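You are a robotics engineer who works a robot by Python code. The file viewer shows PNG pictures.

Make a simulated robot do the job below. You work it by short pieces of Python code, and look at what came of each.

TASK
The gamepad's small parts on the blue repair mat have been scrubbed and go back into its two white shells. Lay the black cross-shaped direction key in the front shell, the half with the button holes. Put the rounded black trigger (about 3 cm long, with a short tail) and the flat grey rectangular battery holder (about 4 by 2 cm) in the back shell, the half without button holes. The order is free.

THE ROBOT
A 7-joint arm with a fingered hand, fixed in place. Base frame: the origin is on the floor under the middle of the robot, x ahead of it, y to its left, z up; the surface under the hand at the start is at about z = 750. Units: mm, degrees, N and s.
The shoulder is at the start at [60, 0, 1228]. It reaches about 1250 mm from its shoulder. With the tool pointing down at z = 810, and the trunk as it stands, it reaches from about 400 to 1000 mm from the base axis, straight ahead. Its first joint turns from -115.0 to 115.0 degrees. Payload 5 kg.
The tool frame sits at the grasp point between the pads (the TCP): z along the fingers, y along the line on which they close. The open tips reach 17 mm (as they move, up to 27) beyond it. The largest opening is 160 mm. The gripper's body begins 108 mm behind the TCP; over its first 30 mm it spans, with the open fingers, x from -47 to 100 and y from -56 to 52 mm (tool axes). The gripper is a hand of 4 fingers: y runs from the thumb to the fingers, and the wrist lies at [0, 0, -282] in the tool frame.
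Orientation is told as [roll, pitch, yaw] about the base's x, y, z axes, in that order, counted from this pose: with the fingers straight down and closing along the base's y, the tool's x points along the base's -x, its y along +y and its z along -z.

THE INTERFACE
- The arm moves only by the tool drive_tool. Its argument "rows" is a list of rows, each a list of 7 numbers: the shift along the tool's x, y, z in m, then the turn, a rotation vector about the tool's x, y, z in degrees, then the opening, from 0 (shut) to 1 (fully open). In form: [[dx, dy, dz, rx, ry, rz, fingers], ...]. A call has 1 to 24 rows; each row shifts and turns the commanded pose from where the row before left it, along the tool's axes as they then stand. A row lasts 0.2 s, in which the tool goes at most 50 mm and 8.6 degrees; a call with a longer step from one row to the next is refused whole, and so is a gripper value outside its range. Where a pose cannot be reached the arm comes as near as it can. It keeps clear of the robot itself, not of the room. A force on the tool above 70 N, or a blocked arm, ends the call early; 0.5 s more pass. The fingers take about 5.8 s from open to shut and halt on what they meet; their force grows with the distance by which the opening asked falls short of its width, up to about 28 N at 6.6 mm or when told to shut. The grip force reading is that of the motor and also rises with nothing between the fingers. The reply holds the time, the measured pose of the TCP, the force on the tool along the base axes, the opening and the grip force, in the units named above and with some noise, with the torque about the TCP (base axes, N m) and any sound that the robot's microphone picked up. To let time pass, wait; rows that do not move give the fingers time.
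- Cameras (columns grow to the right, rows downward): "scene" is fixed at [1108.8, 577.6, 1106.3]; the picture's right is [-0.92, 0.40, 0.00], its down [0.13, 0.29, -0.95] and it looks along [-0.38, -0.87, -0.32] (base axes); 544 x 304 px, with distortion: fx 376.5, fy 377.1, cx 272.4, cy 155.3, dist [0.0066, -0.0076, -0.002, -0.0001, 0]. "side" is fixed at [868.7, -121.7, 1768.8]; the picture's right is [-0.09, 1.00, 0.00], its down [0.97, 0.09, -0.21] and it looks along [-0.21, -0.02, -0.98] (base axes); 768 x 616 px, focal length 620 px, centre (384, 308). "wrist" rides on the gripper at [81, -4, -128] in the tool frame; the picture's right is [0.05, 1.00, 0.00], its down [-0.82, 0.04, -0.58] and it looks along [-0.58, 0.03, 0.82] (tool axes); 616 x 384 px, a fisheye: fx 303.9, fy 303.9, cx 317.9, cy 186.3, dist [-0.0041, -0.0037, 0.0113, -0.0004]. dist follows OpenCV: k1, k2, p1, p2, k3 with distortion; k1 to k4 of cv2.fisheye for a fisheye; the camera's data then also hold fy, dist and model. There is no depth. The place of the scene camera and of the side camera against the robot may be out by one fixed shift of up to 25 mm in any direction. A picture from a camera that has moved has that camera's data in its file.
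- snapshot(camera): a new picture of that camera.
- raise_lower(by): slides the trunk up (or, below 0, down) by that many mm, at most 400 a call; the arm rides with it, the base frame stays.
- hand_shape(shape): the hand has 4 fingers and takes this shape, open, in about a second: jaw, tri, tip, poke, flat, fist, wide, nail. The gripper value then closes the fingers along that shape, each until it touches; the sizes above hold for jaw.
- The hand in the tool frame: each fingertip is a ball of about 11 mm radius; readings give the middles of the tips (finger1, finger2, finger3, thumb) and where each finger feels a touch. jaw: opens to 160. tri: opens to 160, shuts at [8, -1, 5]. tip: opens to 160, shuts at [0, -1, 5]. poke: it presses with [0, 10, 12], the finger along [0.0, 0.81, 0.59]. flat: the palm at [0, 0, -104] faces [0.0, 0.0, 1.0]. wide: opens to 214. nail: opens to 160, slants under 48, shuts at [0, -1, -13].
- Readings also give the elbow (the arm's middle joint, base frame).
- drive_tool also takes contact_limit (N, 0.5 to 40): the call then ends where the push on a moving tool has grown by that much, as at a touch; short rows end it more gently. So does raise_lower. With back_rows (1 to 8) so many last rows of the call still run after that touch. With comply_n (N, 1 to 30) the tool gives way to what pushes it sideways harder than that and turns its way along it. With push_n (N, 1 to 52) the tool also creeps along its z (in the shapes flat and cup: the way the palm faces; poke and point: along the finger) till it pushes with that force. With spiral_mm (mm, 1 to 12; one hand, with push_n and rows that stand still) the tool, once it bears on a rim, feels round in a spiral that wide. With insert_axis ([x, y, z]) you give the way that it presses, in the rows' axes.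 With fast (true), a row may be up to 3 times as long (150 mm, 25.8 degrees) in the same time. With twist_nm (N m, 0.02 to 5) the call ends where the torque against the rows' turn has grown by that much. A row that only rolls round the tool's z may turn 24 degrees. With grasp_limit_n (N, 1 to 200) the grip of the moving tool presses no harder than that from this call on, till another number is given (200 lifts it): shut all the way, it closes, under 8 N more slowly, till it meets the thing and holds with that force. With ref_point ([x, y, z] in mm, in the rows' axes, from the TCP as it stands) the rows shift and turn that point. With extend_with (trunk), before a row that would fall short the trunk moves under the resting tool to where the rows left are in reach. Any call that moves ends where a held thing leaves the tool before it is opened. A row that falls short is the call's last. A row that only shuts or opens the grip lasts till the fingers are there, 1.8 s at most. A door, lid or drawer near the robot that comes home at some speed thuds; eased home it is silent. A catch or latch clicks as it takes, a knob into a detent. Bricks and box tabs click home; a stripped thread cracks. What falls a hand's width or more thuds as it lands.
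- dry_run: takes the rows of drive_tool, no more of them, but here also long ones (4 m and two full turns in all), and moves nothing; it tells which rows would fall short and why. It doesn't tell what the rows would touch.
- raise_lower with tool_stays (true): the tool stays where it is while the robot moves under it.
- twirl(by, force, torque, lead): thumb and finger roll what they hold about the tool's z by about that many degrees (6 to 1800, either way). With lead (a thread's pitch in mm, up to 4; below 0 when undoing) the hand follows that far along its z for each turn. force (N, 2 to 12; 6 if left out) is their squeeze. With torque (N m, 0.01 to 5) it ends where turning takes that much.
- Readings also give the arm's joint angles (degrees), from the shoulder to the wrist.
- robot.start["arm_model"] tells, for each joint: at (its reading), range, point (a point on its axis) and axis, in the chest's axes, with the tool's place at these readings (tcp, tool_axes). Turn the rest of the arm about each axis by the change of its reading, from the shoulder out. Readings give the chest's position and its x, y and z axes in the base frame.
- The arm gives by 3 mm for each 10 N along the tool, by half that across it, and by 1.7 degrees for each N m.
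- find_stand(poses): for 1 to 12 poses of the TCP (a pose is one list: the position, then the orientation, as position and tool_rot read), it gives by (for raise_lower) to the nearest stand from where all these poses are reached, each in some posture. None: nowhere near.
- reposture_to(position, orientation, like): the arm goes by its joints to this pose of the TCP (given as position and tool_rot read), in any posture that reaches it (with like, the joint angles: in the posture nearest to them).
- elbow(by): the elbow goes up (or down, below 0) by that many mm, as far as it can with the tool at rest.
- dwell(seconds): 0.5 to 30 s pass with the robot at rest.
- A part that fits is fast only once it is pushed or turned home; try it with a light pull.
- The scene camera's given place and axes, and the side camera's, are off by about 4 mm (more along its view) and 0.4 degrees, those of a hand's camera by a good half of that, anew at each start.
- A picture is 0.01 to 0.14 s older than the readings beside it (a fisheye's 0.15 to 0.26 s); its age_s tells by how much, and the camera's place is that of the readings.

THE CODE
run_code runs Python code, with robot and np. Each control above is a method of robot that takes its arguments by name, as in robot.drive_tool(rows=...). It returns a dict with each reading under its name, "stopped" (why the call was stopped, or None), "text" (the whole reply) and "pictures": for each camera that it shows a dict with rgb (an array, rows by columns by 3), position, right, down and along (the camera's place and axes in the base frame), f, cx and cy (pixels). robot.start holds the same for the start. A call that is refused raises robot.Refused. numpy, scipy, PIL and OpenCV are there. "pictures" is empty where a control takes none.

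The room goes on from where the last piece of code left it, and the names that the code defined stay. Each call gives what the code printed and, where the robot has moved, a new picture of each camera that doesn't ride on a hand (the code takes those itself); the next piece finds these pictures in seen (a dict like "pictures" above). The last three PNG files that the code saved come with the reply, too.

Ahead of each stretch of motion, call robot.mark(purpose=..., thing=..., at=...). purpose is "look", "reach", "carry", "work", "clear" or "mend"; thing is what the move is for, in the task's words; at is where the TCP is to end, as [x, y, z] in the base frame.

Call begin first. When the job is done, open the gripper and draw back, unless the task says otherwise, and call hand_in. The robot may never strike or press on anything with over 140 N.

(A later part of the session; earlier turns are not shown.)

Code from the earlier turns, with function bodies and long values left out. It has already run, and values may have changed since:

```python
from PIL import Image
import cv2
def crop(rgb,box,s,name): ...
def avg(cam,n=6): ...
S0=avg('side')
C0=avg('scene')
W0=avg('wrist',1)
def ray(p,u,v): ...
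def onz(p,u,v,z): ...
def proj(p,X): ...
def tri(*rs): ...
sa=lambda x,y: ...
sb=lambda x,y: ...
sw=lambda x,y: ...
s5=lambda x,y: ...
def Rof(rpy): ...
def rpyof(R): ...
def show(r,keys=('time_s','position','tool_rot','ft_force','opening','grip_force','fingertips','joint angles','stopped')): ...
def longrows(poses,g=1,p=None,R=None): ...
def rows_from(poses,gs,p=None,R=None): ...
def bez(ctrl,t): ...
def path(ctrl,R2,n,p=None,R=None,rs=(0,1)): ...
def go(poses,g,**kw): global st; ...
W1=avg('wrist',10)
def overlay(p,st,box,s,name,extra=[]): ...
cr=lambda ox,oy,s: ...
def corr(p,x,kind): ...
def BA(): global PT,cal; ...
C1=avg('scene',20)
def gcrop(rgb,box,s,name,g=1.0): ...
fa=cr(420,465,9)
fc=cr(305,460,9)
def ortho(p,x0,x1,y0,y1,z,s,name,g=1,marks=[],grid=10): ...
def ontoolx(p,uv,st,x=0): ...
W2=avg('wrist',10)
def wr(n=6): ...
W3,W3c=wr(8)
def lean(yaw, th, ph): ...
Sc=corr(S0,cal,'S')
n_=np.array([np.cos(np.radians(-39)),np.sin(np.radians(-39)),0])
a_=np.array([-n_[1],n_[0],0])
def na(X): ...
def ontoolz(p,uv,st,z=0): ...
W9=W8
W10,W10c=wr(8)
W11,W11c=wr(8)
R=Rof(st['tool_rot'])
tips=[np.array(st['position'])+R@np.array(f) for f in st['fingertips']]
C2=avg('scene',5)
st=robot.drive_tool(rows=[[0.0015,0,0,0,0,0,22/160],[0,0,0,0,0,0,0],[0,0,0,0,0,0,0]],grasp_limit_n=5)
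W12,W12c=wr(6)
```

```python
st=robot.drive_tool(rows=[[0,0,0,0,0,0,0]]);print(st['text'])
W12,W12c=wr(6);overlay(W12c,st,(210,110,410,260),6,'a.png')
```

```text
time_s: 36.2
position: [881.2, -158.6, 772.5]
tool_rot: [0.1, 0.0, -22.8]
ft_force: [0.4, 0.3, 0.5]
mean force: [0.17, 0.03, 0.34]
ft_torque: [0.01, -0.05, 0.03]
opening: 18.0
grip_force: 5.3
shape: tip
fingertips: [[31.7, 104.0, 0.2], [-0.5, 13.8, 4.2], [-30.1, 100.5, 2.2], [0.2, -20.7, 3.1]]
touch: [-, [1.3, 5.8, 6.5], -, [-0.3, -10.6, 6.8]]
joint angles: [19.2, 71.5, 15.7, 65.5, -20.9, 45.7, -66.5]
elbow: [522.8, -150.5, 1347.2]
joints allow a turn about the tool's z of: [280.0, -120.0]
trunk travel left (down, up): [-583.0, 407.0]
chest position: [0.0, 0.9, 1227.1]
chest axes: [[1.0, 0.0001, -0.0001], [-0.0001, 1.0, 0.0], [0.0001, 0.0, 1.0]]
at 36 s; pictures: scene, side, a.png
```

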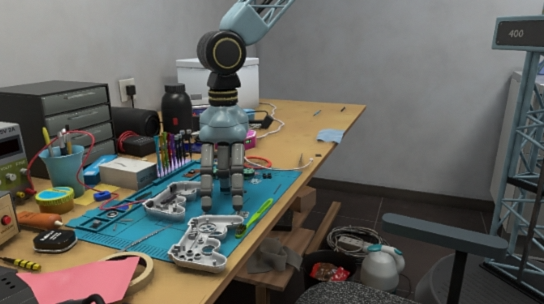

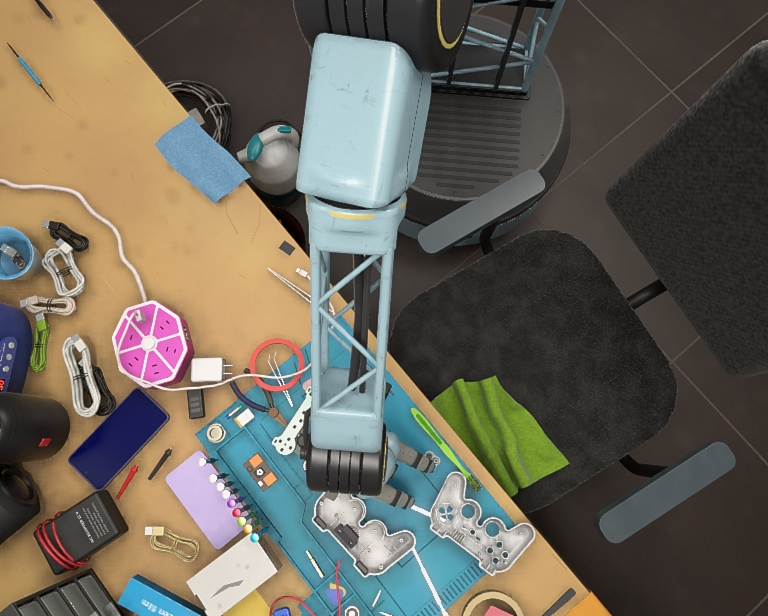

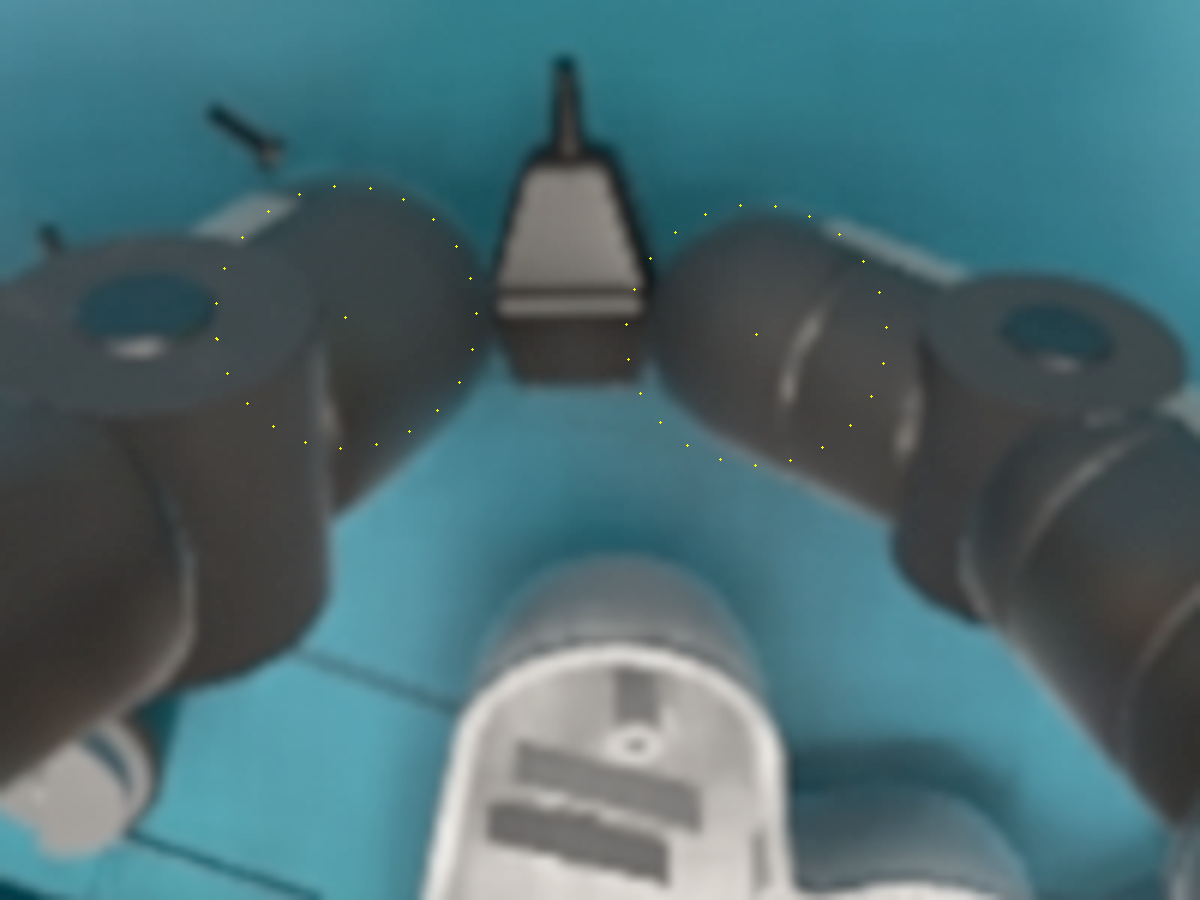

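```python
from scipy import ndimage as ndi
def outline(pix,f,z): return np.array([onz(Sc,*f(*q),z)[:2] for q in pix])
back=outline([(370,72),(415,82),(450,115),(468,165),(455,225),(430,290),(425,328),(480,342),(525,380),(548,440),(540,505),(500,555),(497,585),(520,598),(560,555),(625,536),(680,552),(725,600),(742,660),(760,672),(830,650),(900,630),(955,648),(992,700),(990,770),(950,820),(700,1015),(650,1035),(570,1038),(540,1055),(435,945),(445,900),(215,642),(160,645),(63,535),(85,500),(85,420),(105,355),(300,105),(330,82)],fc,772.5)
front=outline([(325,58),(375,72),(405,110),(417,160),(407,290),(420,305),(470,305),(520,335),(550,400),(545,470),(520,520),(530,545),(560,540),(600,487),(655,468),(715,485),(760,530),(785,580),(810,582),(900,530),(955,517),(1010,545),(1038,600),(1025,670),(800,935),(750,965),(685,972),(655,1000),(535,915),(535,870),(240,642),(205,660),(92,572),(105,520),(95,440),(110,370),(240,110),(275,72)],fa,769)
X0,Y0=800,-300;H=np.full((350,500),753.,np.float32)
ij=lambda P:np.round(np.array(P)[...,::-1]-[Y0,X0]).astype(np.int32)
for poly,zr in((back,773),(front,769.3)):
    m=np.zeros(H.shape,np.uint8);cv2.fillPoly(m,[ij(poly)],1);d=ndi.distance_transform_edt(m)
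    H[m>0]=np.interp(d,[0,3,4.5,7],[zr,zr,760,755])[m>0]
def post(x,y,z,r=3):
    m=np.zeros(H.shape,np.uint8);cv2.circle(m,tuple(int(v) for v in ij([x,y])),r,1,-1);H[m>0]=np.maximum(H[m>0],z)
def rib(a,b,z,w=1):
    m=np.zeros(H.shape,np.uint8);cv2.line(m,tuple(int(v) for v in ij(a)),tuple(int(v) for v in ij(b)),1,w);H[m>0]=np.maximum(H[m>0],z)
for q in[(964.5,-208.9,769.5),(981.8,-185.1,761),(970.2,-157.7,761),(930.3,-173.9,763),(1047.9,-109.3,770),(1000,-153,761),(1027,-129,761),(998,-123,761),(1008,-81,763)]:post(*q)
rib([943,-197],[957,-180],760.5);rib([935,-191],[949,-174],760.5);rib((868*n_+478.5*a_)[:2],(896*n_+478.5*a_)[:2],760.5);rib([989,-213],[999,-200],770,8);rib((887*n_+497*a_)[:2],(887*n_+517*a_)[:2],767,20)
GX,GY=np.meshgrid(np.arange(350)+X0,np.arange(500)+Y0,indexing='ij')
def dil(r):
    k=np.arange(-r,r+1);D=np.hypot(*np.meshgrid(k,k));return ndi.grey_dilation(H,footprint=D<=r,structure=np.sqrt(np.maximum(r*r-D*D,0)))
H12=dil(12);H2=dil(2)
def zmin(x,y,R,balls,pts):
    out=[]
    for Hh,P in((H12,balls),(H2,pts)):
        Q=np.array(P)@R.T;out.append(Hh[np.round(x+Q[:,0]-X0).astype(int),np.round(y+Q[:,1]-Y0).astype(int)]-Q[:,2])
    return out
balls=[[0,15,4.5],[0,-20,3.5],[0,18,5],[0,-23,4],[0,26,-4],[0,-31,-6],[0,35,-12],[0,-39,-14],[30,102,3],[-30,102,3],[30,113,-6],[-30,113,-6]]
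body=[[x,-2.4+s*w,18] for x,w in[(-9,5),(-5,6),(0,7),(5,6),(10,4)] for s in(-1,0,1)]+[[15,-2.4,16],[20,-2.4,16]]
nails=[[0,13,17.5],[0,16,17.5],[0,-23,17],[0,-26,17]]
for yaw in range(-30,71,10):
    R=Rof([0,0,yaw]);best=[]
    for x in range(945,1000):
        for y in range(-208,-150):
            b,p=zmin(x,y,R,balls,body+nails);zb=p[:len(body)].max();z=max(b.max(),p.max())
            if zb<775.5:best.append((round(float(z-zb),1),x,y))
    print(yaw,sorted(best)[:4])
robot.mark(purpose="carry",thing="rounded black trigger",at=[968,-188,778])
st=robot.drive_tool(rows=[[0,0,-0.004,0,0,0,0]]+[[0,0,-0.008,0,0,0,0]]*3);print(st['text'])
W12,W12c=wr(6);overlay(W12c,st,(210,110,410,260),6,'a.png')
```

```text
-30 [(11.9, 961, -178), (11.9, 962, -176), (12.5, 956, -176), (12.7, 960, -179)]
-20 [(9.5, 962, -174), (10.1, 962, -173), (10.7, 963, -173), (10.7, 966, -176)]
-10 [(5.5, 966, -173), (6.6, 966, -172), (7.4, 965, -172), (7.9, 967, -172)]
0 [(13.0, 963, -170), (13.0, 965, -170), (13.0, 965, -169), (13.0, 966, -170)]
10 [(12.2, 978, -171), (12.5, 968, -187), (13.4, 978, -198), (13.5, 977, -198)]
20 [(9.9, 967, -184), (10.4, 974, -169), (10.9, 966, -185), (10.9, 967, -185)]
30 [(10.4, 967, -186), (10.4, 977, -168), (10.7, 966, -186), (10.9, 965, -187)]
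40 [(9.9, 965, -187), (10.8, 966, -188), (11.0, 965, -186), (11.4, 964, -186)]
50 [(8.3, 965, -187), (8.9, 966, -186), (9.1, 966, -188), (9.3, 965, -186)]
60 [(3.4, 963, -185), (4.7, 962, -185), (5.2, 964, -185), (5.7, 963, -186)]
70 [(2.5, 962, -185), (2.5, 963, -184), (2.5, 964, -183), (2.7, 962, -186)]
time_s: 37.5
position: [879.9, -159.1, 800.5]
tool_rot: [0.1, 0.0, -22.8]
ft_force: [0.6, 0.0, 0.4]
ft_torque: [0.02, 0.01, 0.02]
opening: 18.0
grip_force: 4.9
shape: tip
fingertips: [[29.2, 98.6, 2.1], [-0.5, 13.8, 4.2], [-30.1, 100.4, 1.7], [0.2, -20.7, 3.1]]
touch: [-, [0.8, 5.6, 5.9], -, [-0.5, -9.7, 5.9]]
joint angles: [19.6, 68.8, 16.0, 67.2, -20.6, 46.6, -66.6]
elbow: [517.7, -148.4, 1367.2]
joints allow a turn about the tool's z of: [280.0, -120.0]
trunk travel left (down, up): [-583.0, 407.0]
chest position: [0.1, 0.7, 1227.0]
chest axes: [[1.0, 0.0, -0.0003], [0.0, 1.0, 0.0001], [0.0003, -0.0001, 1.0]]
at 37 s; pictures: scene, side, a.png
```

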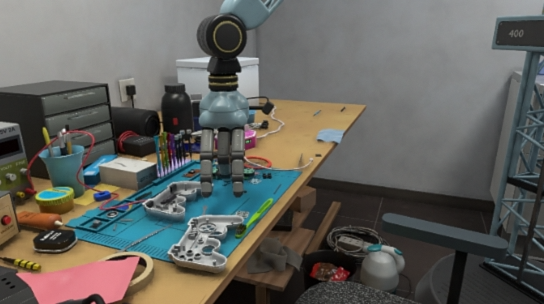

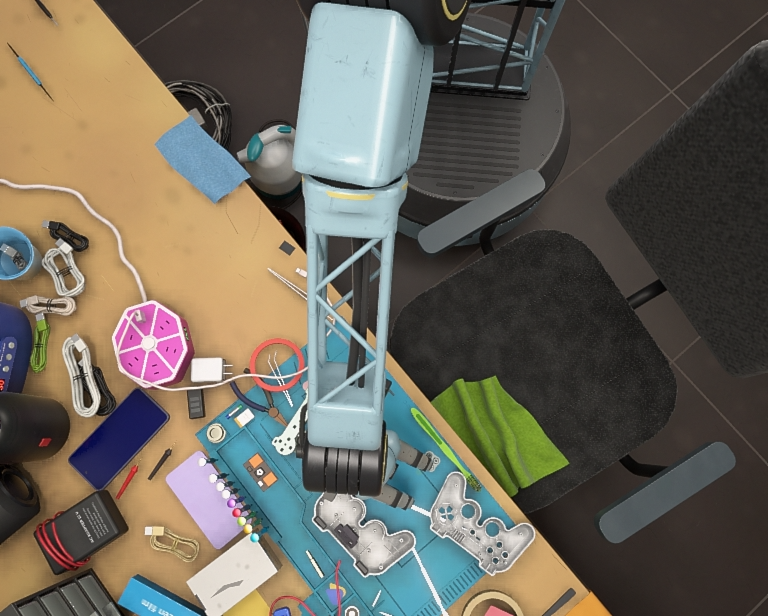

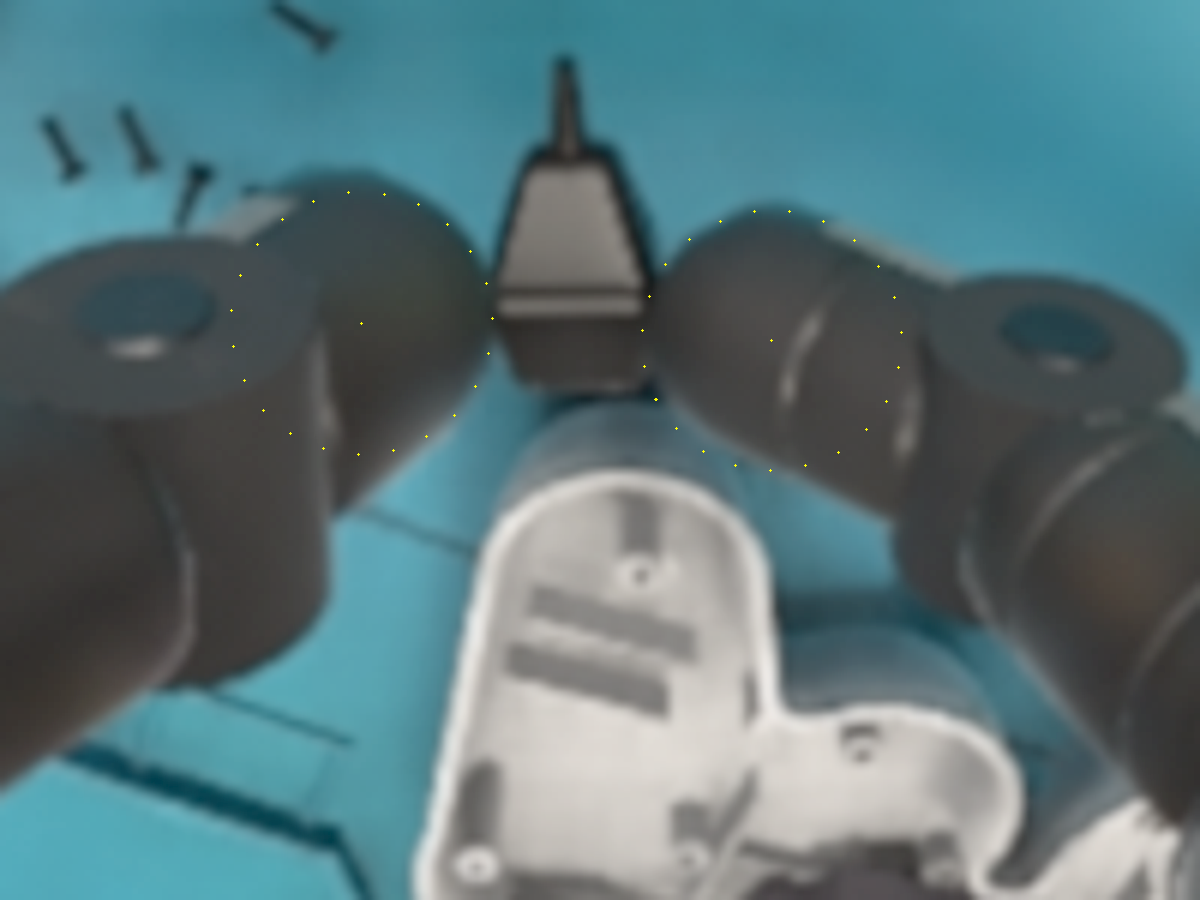

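```python
robot.mark(purpose="carry",thing="rounded black trigger",at=[963,-184,777])
Rp=Rof([0,0,63])
ps=path([[895,-163,822],[958,-183,822],[961.5,-183.5,799]],Rp,15)
d=robot.dry_run(rows=rows_from(ps+[(np.array([964,-184,775.]),Rp)],[0]*16))['text'];print(d)
if d.startswith('every'):
    go(ps,0)
    st13=dict(st);W13,W13c=wr(8);overlay(W13c,st,(170,50,450,290),5,'a.png',extra=[PT[k] for k in('p1','p2','p3','p4','p5')])
    C2=avg('scene',5);overlay(corr(C2,cal,'C'),st,(130,130,270,235),8,'c.png')
```

```text
every row is in reach
fingertips at the last pose, as now bent (base frame): [[863.0, -166.0, 773.0], [952.0, -177.0, 770.0], [889.0, -112.0, 772.0], [984.0, -193.0, 771.0]]
time_s: 40.7
position: [961.7, -183.1, 797.7]
tool_rot: [0.1, 0.1, 63.1]
ft_force: [0.3, 0.4, -0.2]
ft_torque: [0.01, -0.01, -0.02]
opening: 17.8
grip_force: 4.9
shape: tip
fingertips: [[29.2, 98.6, 2.1], [-0.5, 13.8, 4.2], [-30.1, 100.4, 1.7], [0.2, -20.7, 3.1]]
touch: [-, [0.3, 5.4, 5.7], -, [0.1, -10.0, 6.2]]
joint angles: [21.7, 82.7, 31.9, 40.4, -36.0, 63.4, -152.3]
elbow: [534.5, -164.2, 1255.9]
joints allow a turn about the tool's z of: [350.0, -20.0]
trunk travel left (down, up): [-583.0, 407.0]
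chest position: [-0.1, 0.9, 1227.1]
chest axes: [[1.0, 0.0, 0.0], [0.0, 1.0, 0.0], [0.0, 0.0, 1.0]]
at 41 s; pictures: scene, side, a.png, c.png
```

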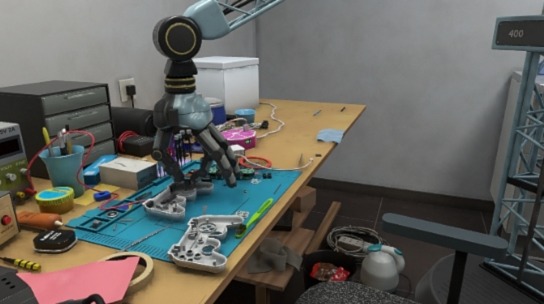

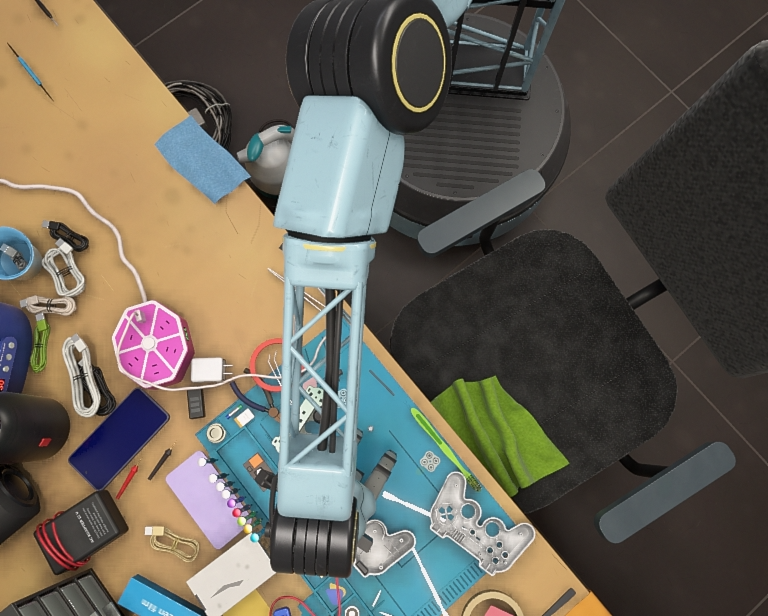

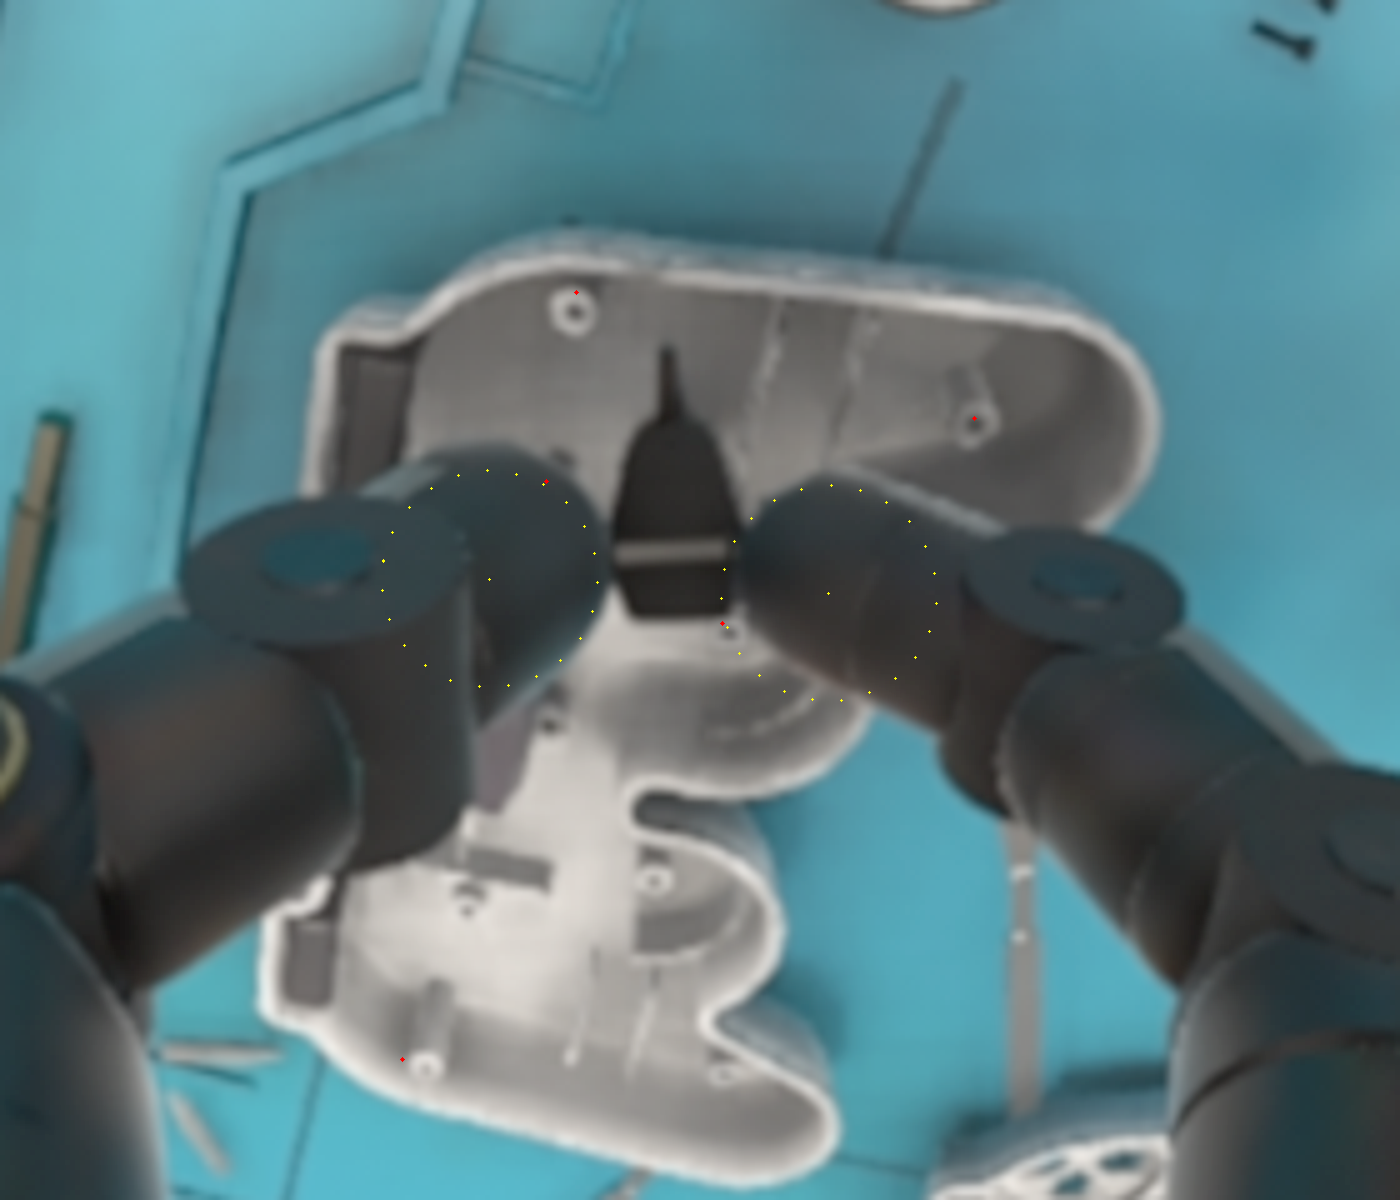

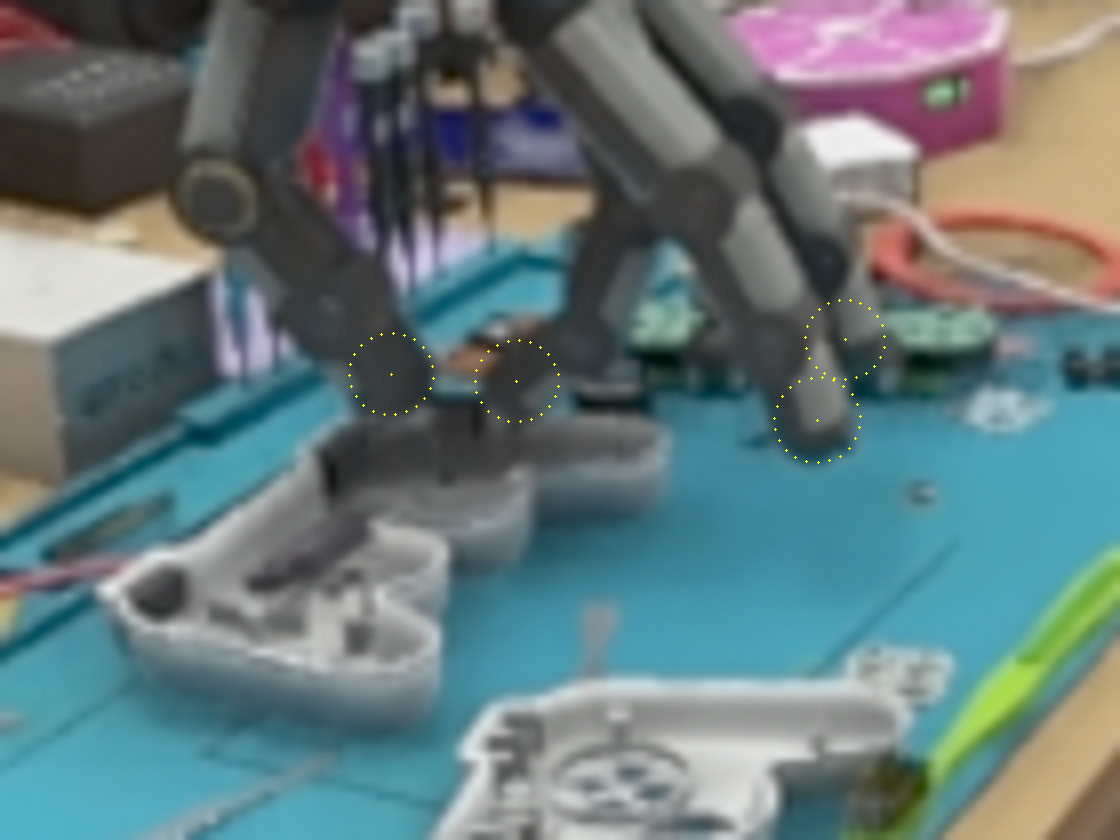

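```python
w13=cr(170,50,5);R=Rof(st['tool_rot']);p=np.array(st['position'])
tf=lambda X:R.T@(X-p)
for nm,q,z in [('wall',(670,278),772.5),('wall',(830,290),772.5),('p1',(574,312),769.5),('p2base',(560,462),755),('ribA0',(778,305),760),('ribA1',(750,450),760),('ribB0',(862,320),760),('ribB1',(835,455),760),('p4',(974,423),763),('p3',(728,632),761),('block',(412,350),770),('block',(405,450),770),('tail',(668,345),p[2]-17)]:
    print(nm,tf(onz(W13c,*w13(*q),z)))
for k in('p1','p2','p3','p4'):print(k,tf(PT[k]))
W9c=corr(W9,cal,'W');w9=cr(180,40,5);
for nm,q,z in [('notch',(1130,365),772.5),('hwall',(1290,290),772.5),('ribAend',(948,190),760),('rib1end',(815,343),760.5),('p2',(694,298),761),('p1',(690,28),769.5),('p3',(955,437),761),('arc',(985,303),761)]:
    print('W9',nm,tf(onz(W9c,*w9(*q),z)))
```

```text
wall [24.9 -4.  25.2]
wall [24.4 13.  25.3]
p1 [ 19.4 -14.4  28.2]
p2base [ -6.8 -17.5  42.7]
ribA0 [17.5  8.2 37.7]
ribA1 [-1.5  6.  37.7]
ribB0 [16.2 18.1 37.8]
ribB1 [-1.7 16.4 37.7]
p4 [ 5.2 32.2 34.8]
p3 [-27.4   4.6  36.7]
block [ 14.6 -32.6  27.7]
block [  2.  -34.   27.6]
tail [20.6 -3.7 17. ]
p1 [ 21.7 -14.2  28.4]
p2 [ -7.4 -18.9  38.6]
p3 [-26.5   3.8  37.3]
p4 [ 5.9 32.1 34.6]
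W9 notch [-14.9  20.   25.2]
W9 hwall [-8.8 35.1 25.2]
W9 ribAend [-1.2  6.2 37.7]
W9 rib1end [-15.   -8.1  37.2]
W9 p2 [ -8.1 -18.6  36.7]
W9 p1 [ 20.5 -13.8  28.2]
W9 p3 [-27.5   4.4  36.7]
W9 arc [-12.9   8.6  36.7]
at 41 s; pictures: none, as the robot has not moved
```

```python
q=p+R@np.array([-2.7,-0.7,0]);q[2]=778.3
go(path([q+[0,0,12],q],R,6),0,contact_limit=2)
W14,W14c=wr(6);overlay(W14c,st,(170,50,450,290),5,'a.png',extra=[PT[k] for k in('p1','p2','p3','p4','p5')])
C2=avg('scene',5);overlay(corr(C2,cal,'C'),st,(130,130,270,235),8,'c.png')
```

```text
time_s: 42.5
position: [964.2, -181.3, 781.6]
tool_rot: [-0.1, 0.0, 63.0]
ft_force: [-0.8, -0.8, 1.2]
ft_torque: [-0.01, -0.02, 0.03]
opening: 17.8
grip_force: 5.2
shape: tip
fingertips: [[29.2, 98.6, 2.1], [-0.5, 14.7, 3.9], [-30.1, 100.4, 1.7], [0.2, -20.7, 3.1]]
touch: [-, [0.0, 6.8, 5.6], -, [0.2, -9.8, 6.2]]
joint angles: [20.9, 84.7, 31.7, 38.0, -36.0, 63.4, -152.6]
elbow: [537.3, -156.7, 1237.8]
joints allow a turn about the tool's z of: [350.0, -20.0]
trunk travel left (down, up): [-583.0, 407.0]
chest position: [0.1, 0.9, 1227.0]
chest axes: [[1.0, 0.0, -0.0002], [0.0, 1.0, 0.0], [0.0002, 0.0, 1.0]]
stopped in row 6: the force on the tool changed by as much as was asked; the commanded pose now lies on the row's line, as far along as the tool got
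at 43 s; pictures: scene, side, a.png, c.png
```

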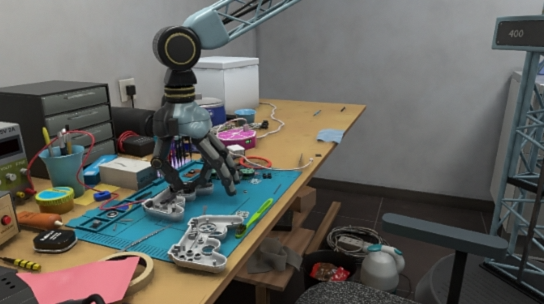

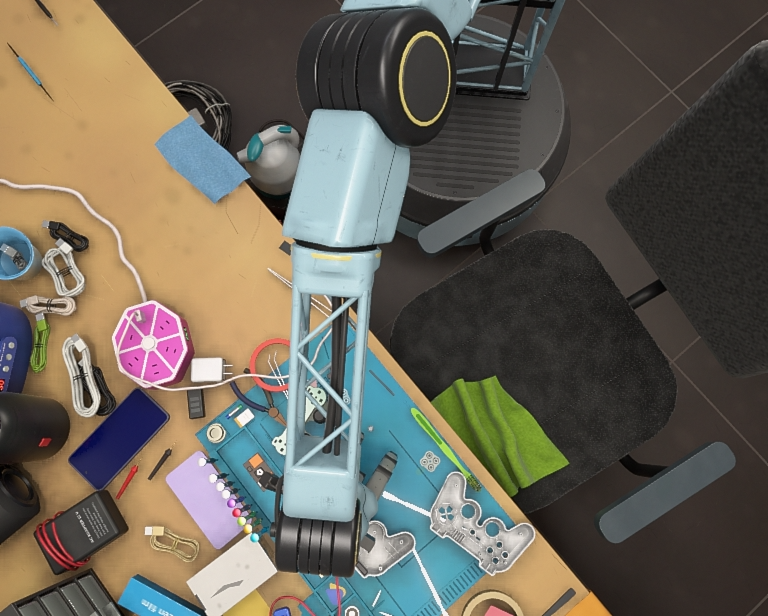

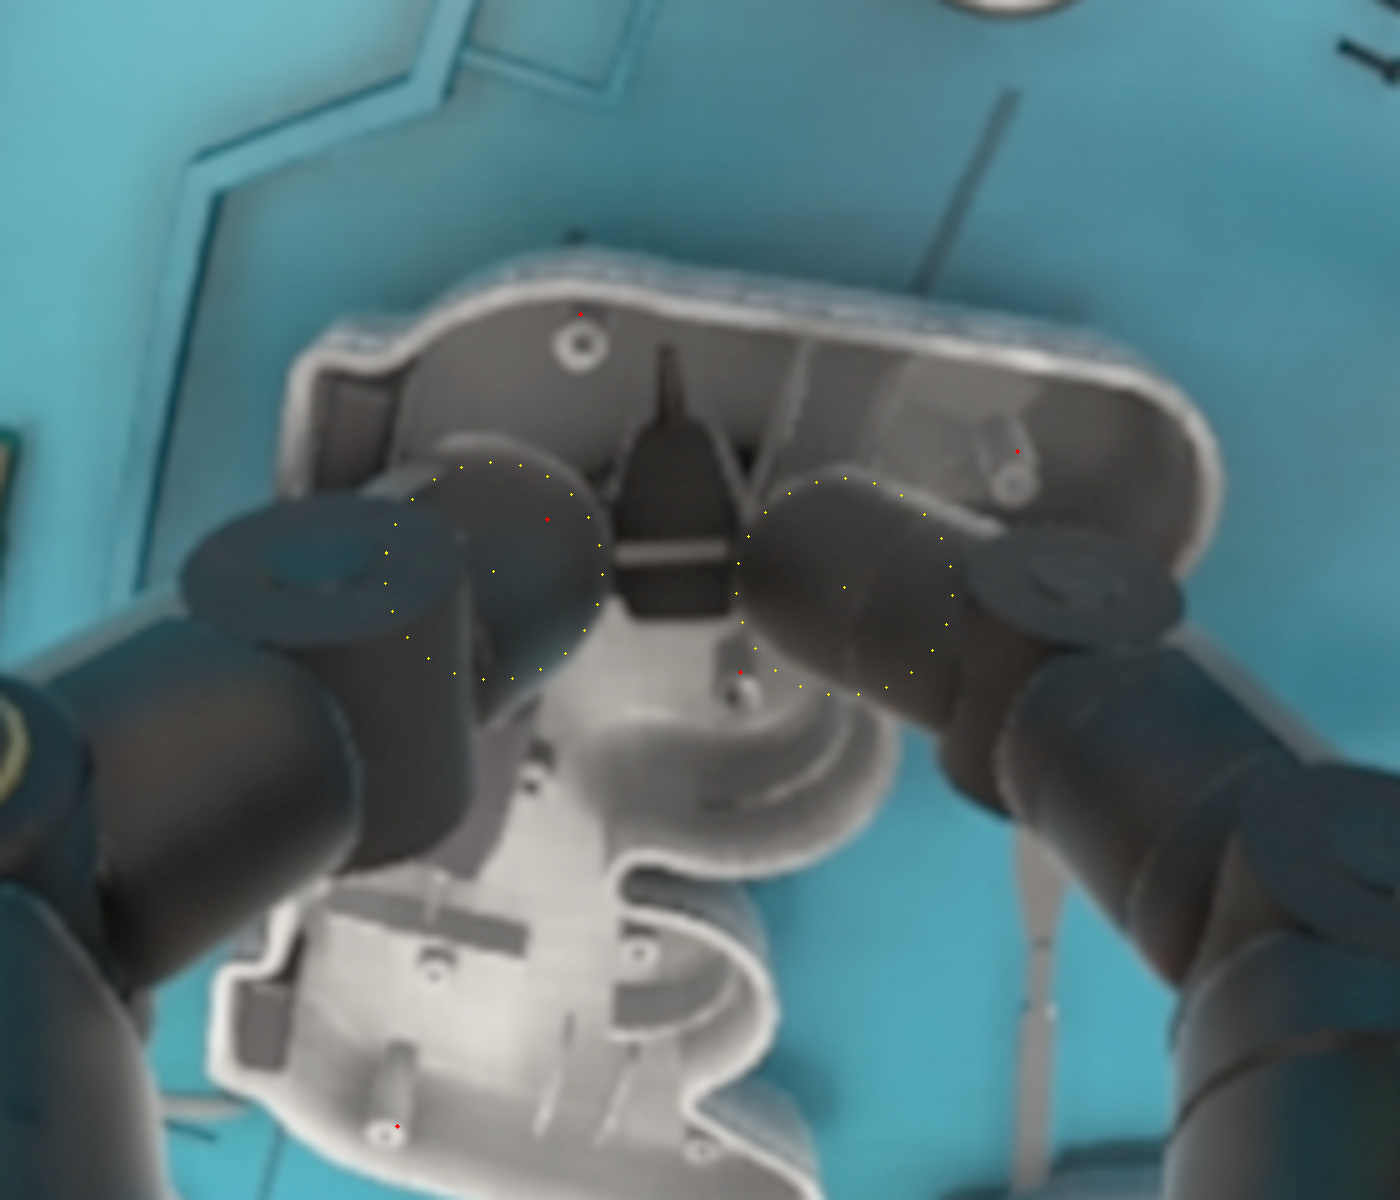

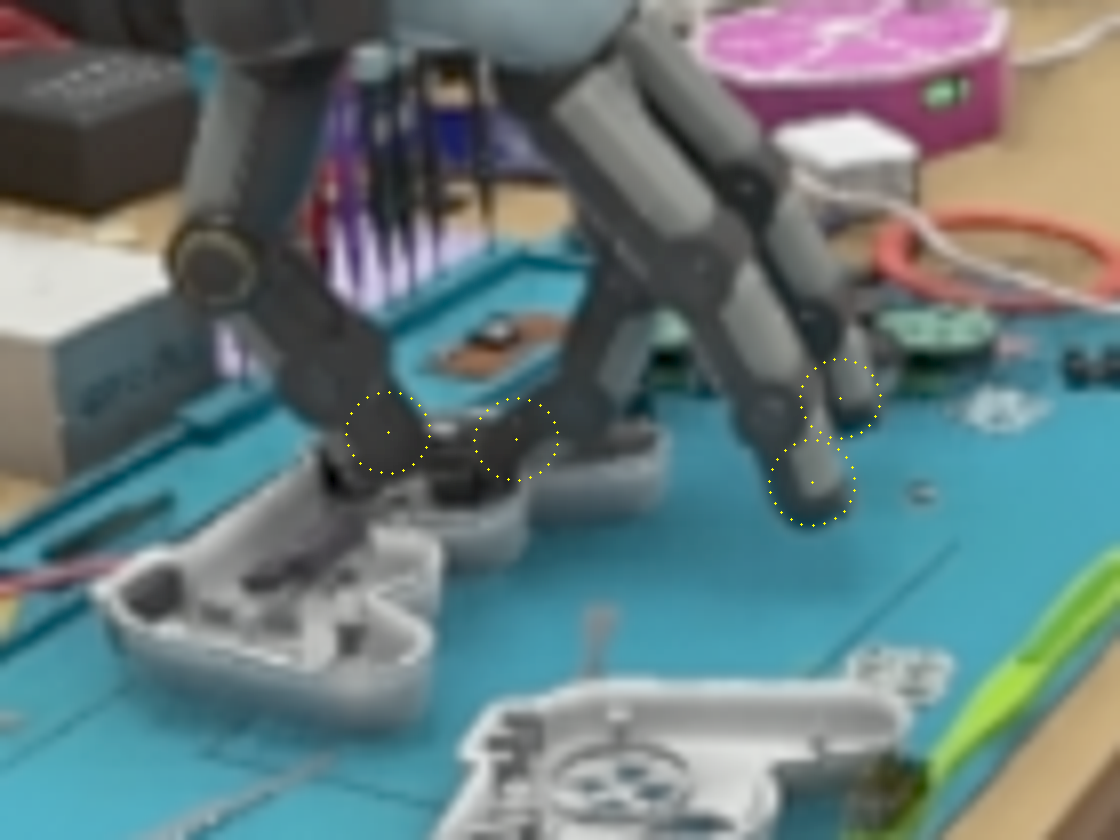

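```python
robot.mark(purpose="clear",thing="rounded black trigger",at=[960,-183,815])
st=robot.drive_tool(rows=[[0.002,-0.0005,0,0,0,0,0]]+[[0,0,0,0,0,0,24/160]]*3);print(st['text'])
W14,W14c=wr(6);overlay(W14c,st,(170,50,450,290),5,'a.png')
```

```text
time_s: 44.2
position: [962.8, -182.5, 782.7]
tool_rot: [-0.1, 0.0, 63.0]
ft_force: [-0.2, -0.1, 1.2]
mean force: [-0.25, -0.07, 0.44]
ft_torque: [-0.01, 0.02, 0.06]
opening: 23.8
grip_force: 0.0
shape: tip
fingertips: [[29.2, 98.6, 2.1], [-1.0, 17.3, 5.3], [-30.1, 100.4, 1.7], [-0.6, -23.7, 2.7]]
touch: [-, [-9.5, 21.6, 7.5], -, [1.7, -36.4, 8.2]]
joint angles: [21.1, 84.5, 31.7, 38.2, -36.0, 63.3, -152.7]
elbow: [533.7, -158.2, 1236.5]
joints allow a turn about the tool's z of: [350.0, -20.0]
trunk travel left (down, up): [-583.0, 407.0]
chest position: [-0.1, 0.9, 1227.1]
chest axes: [[1.0, 0.0, -0.0001], [0.0, 1.0, 0.0], [0.0001, 0.0, 1.0]]
at 44 s; pictures: scene, side, a.png
```

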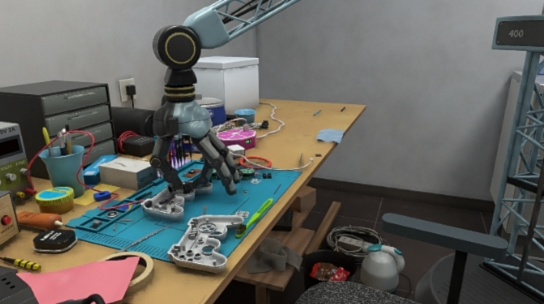

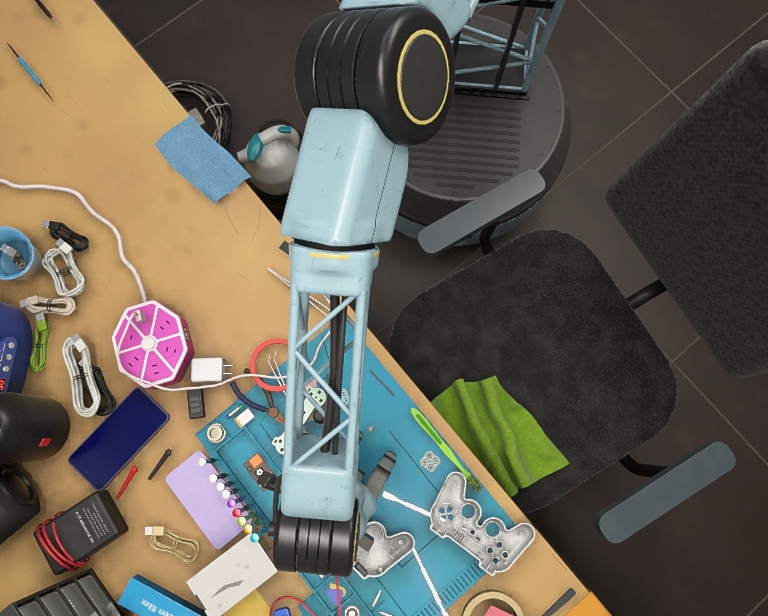

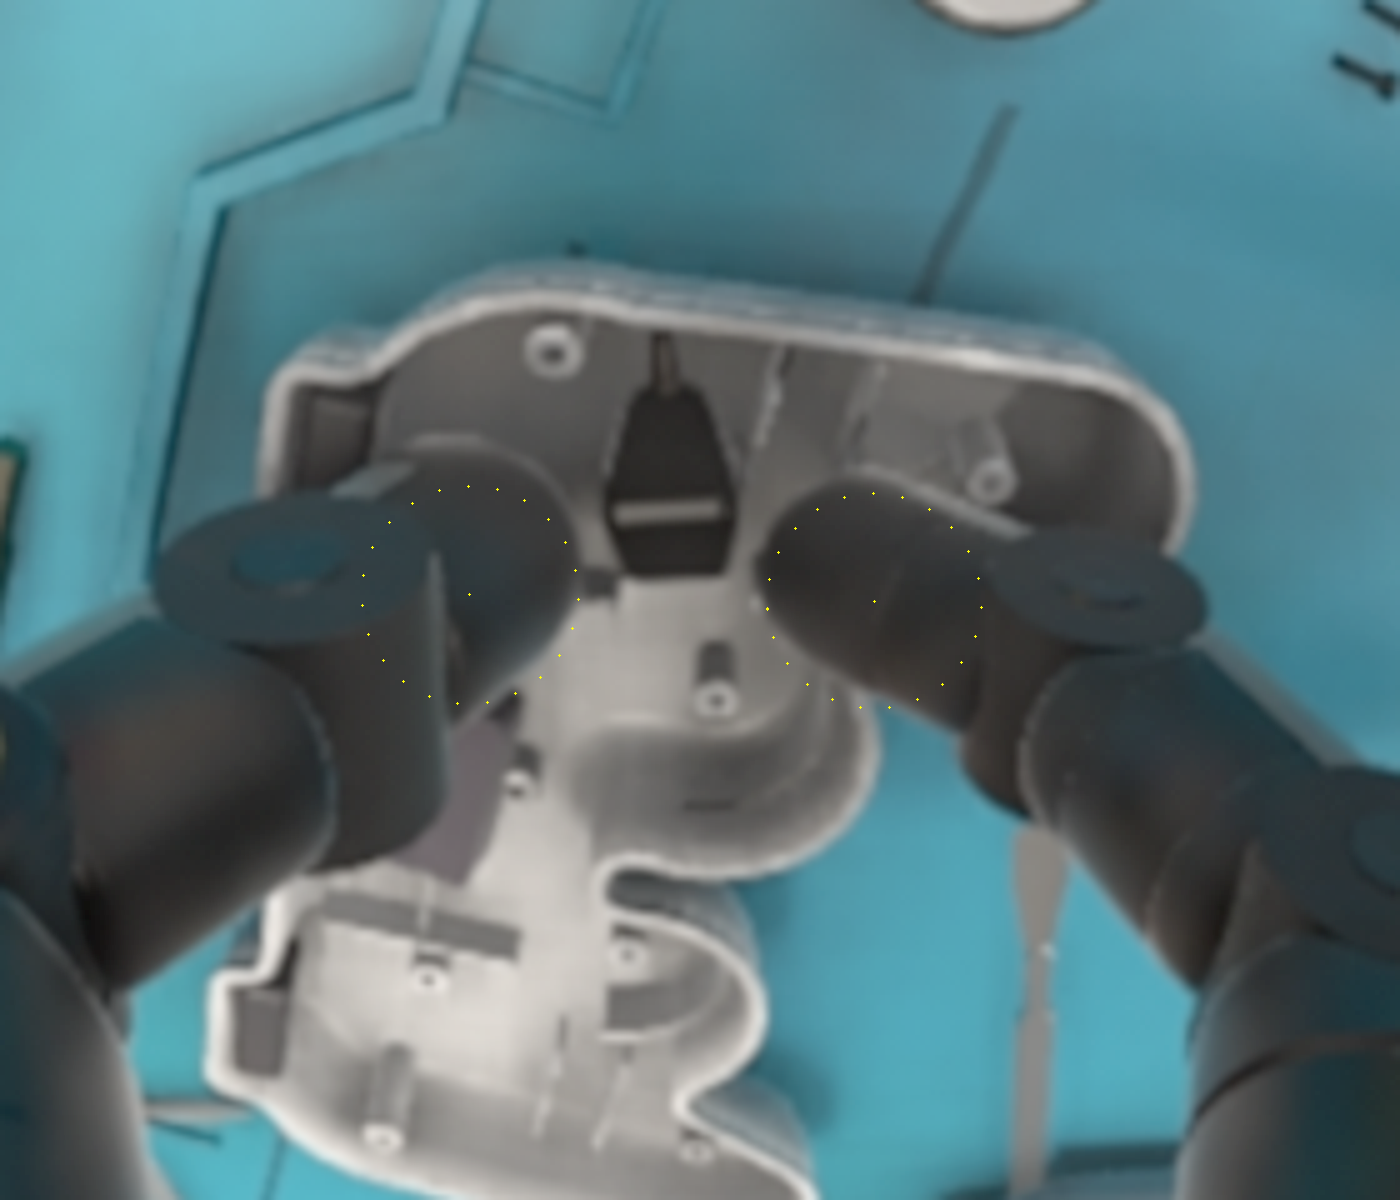

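```python
ims=[];boxes=[]
for v in (W1,W2,W3,W0,S0,C0):
    k='W' if v.get('model')=='fisheye' else ('C' if v is C0 else 'S');vc=corr(v,cal,k)
    if v is C0: v=C1
    u=proj(vc,[766,-210,758])[0];dd=np.linalg.norm(vc['position']-[766,-210,758]);h=int(22*v['f']/dd)
    bx=(int(u[0])-h,int(u[1])-h,int(u[0])+h,int(u[1])+h);boxes.append(bx)
    im=np.array(Image.fromarray(v['rgb']).crop(bx).resize((440,440),Image.BICUBIC))
    im=(255*(im/255.)**.7).astype(np.uint8);s=440/(2*h)
    e1=np.array([np.cos(np.radians(27)),np.sin(np.radians(27)),0]);e2=np.array([-e1[1],e1[0],0])
    for z,c in((752.8,(255,255,0)),(762.8,(255,0,0))):
        for A,B in((e1,e2),(-e1,e2),(e2,e1),(-e2,e1)):
            for sg in(-1,1):
                q=proj(vc,np.array([765.6,-210.3,z])+12.2*A+sg*4*B)[0];cv2.circle(im,(int((q[0]+.5-bx[0])*s),int((q[1]+.5-bx[1])*s)),2,c,-1)
    ims.append(im);print(vc['position'])
Image.fromarray(np.vstack([np.hstack(ims[:3]),np.hstack(ims[3:])])).save('a.png')
```

```text
[ 684.3 -251.1  976.7]
[ 756.2 -218.   921.5]
[ 751.  -211.5  881.7]
[ 365.1 -412.7 1174.2]
[ 859.6 -118.5 1757.3]
[1098.5  585.6 1093.3]
at 44 s; pictures: a.png
```

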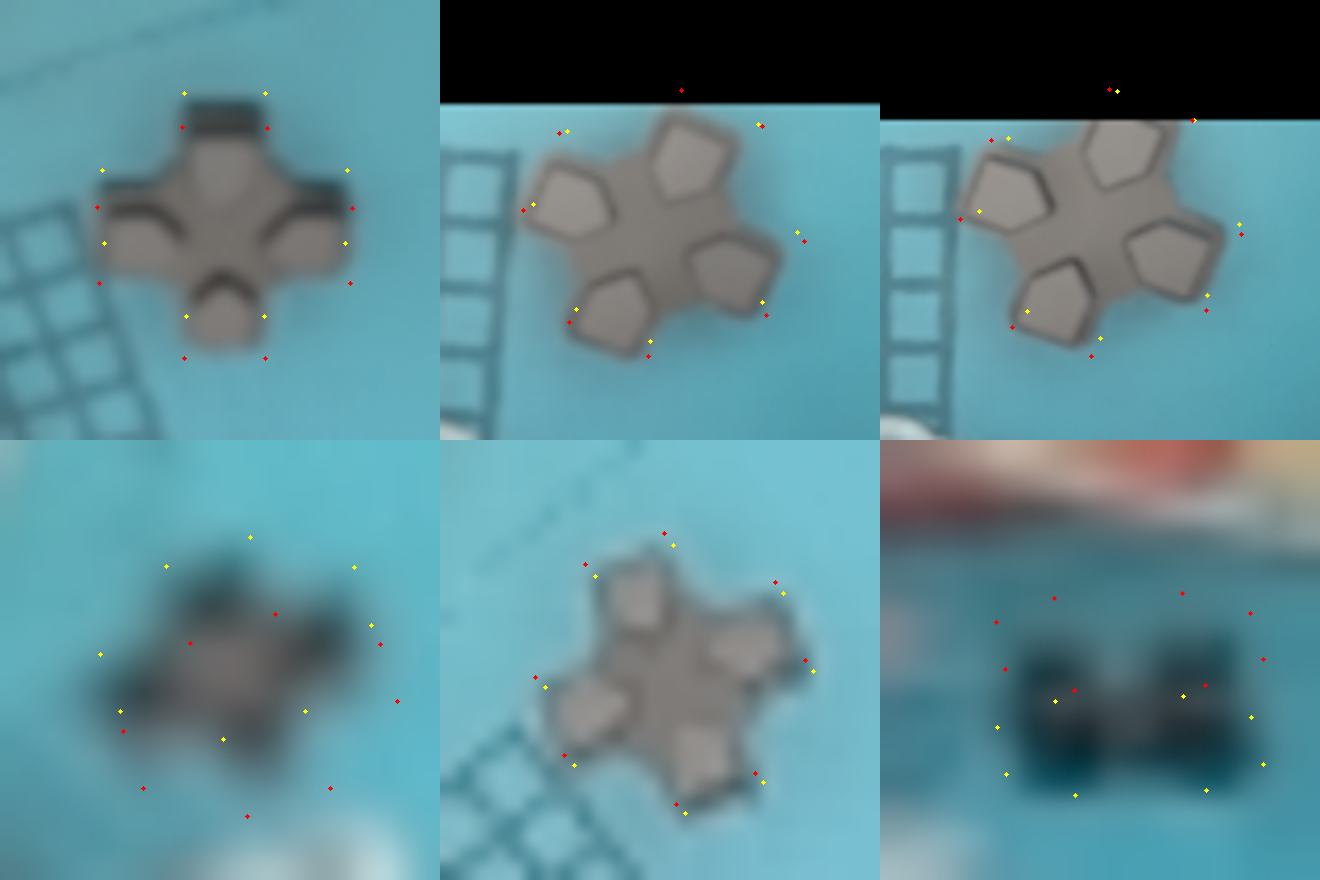

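```python
p=np.array(st['position']);R=Rof(st['tool_rot'])
ps=[(p+[0,0,2],R),(p+[0,0,6],R),(p+[0,0,13],R),(p+[0,0,23],R),(p+[-4,0,35],Rof([0,0,61])),(p+[-14,0,46],Rof([0,0,56])),(p+[-27,-1,53],Rof([0,0,50])),(p+[-35,-1.5,56],Rof([0,0,46]))]
go(ps,[20.5/160]*4+[60/160]*4)
W15,W15c=wr(6);crop(W15['rgb'],(130,20,470,300),4,'a.png')
C2=avg('scene',8);gcrop(C2['rgb'],(130,150,270,255),8,'c.png')
```

```text
time_s: 45.1
position: [963.4, -183.3, 793.1]
tool_rot: [-0.1, 0.0, 63.0]
ft_force: [-0.7, 0.6, -0.2]
ft_torque: [-0.02, -0.01, 0.02]
opening: 19.5
grip_force: 0.1
shape: tip
fingertips: [[30.4, 124.1, -14.7], [-0.3, 18.8, 6.5], [-29.6, 124.4, -15.0], [0.0, -23.3, 4.2]]
joint angles: [21.3, 83.4, 31.7, 39.0, -35.8, 63.6, -152.5]
elbow: [536.1, -161.6, 1249.7]
joints allow a turn about the tool's z of: [350.0, -20.0]
trunk travel left (down, up): [-583.0, 407.0]
chest position: [-0.3, 0.9, 1227.1]
chest axes: [[1.0, 0.0, 0.0001], [0.0, 1.0, 0.0], [-0.0001, 0.0, 1.0]]
stopped in row 3: the held thing left the tool; the commanded pose is now the measured one
at 45 s; pictures: scene, side, a.png, c.png
```

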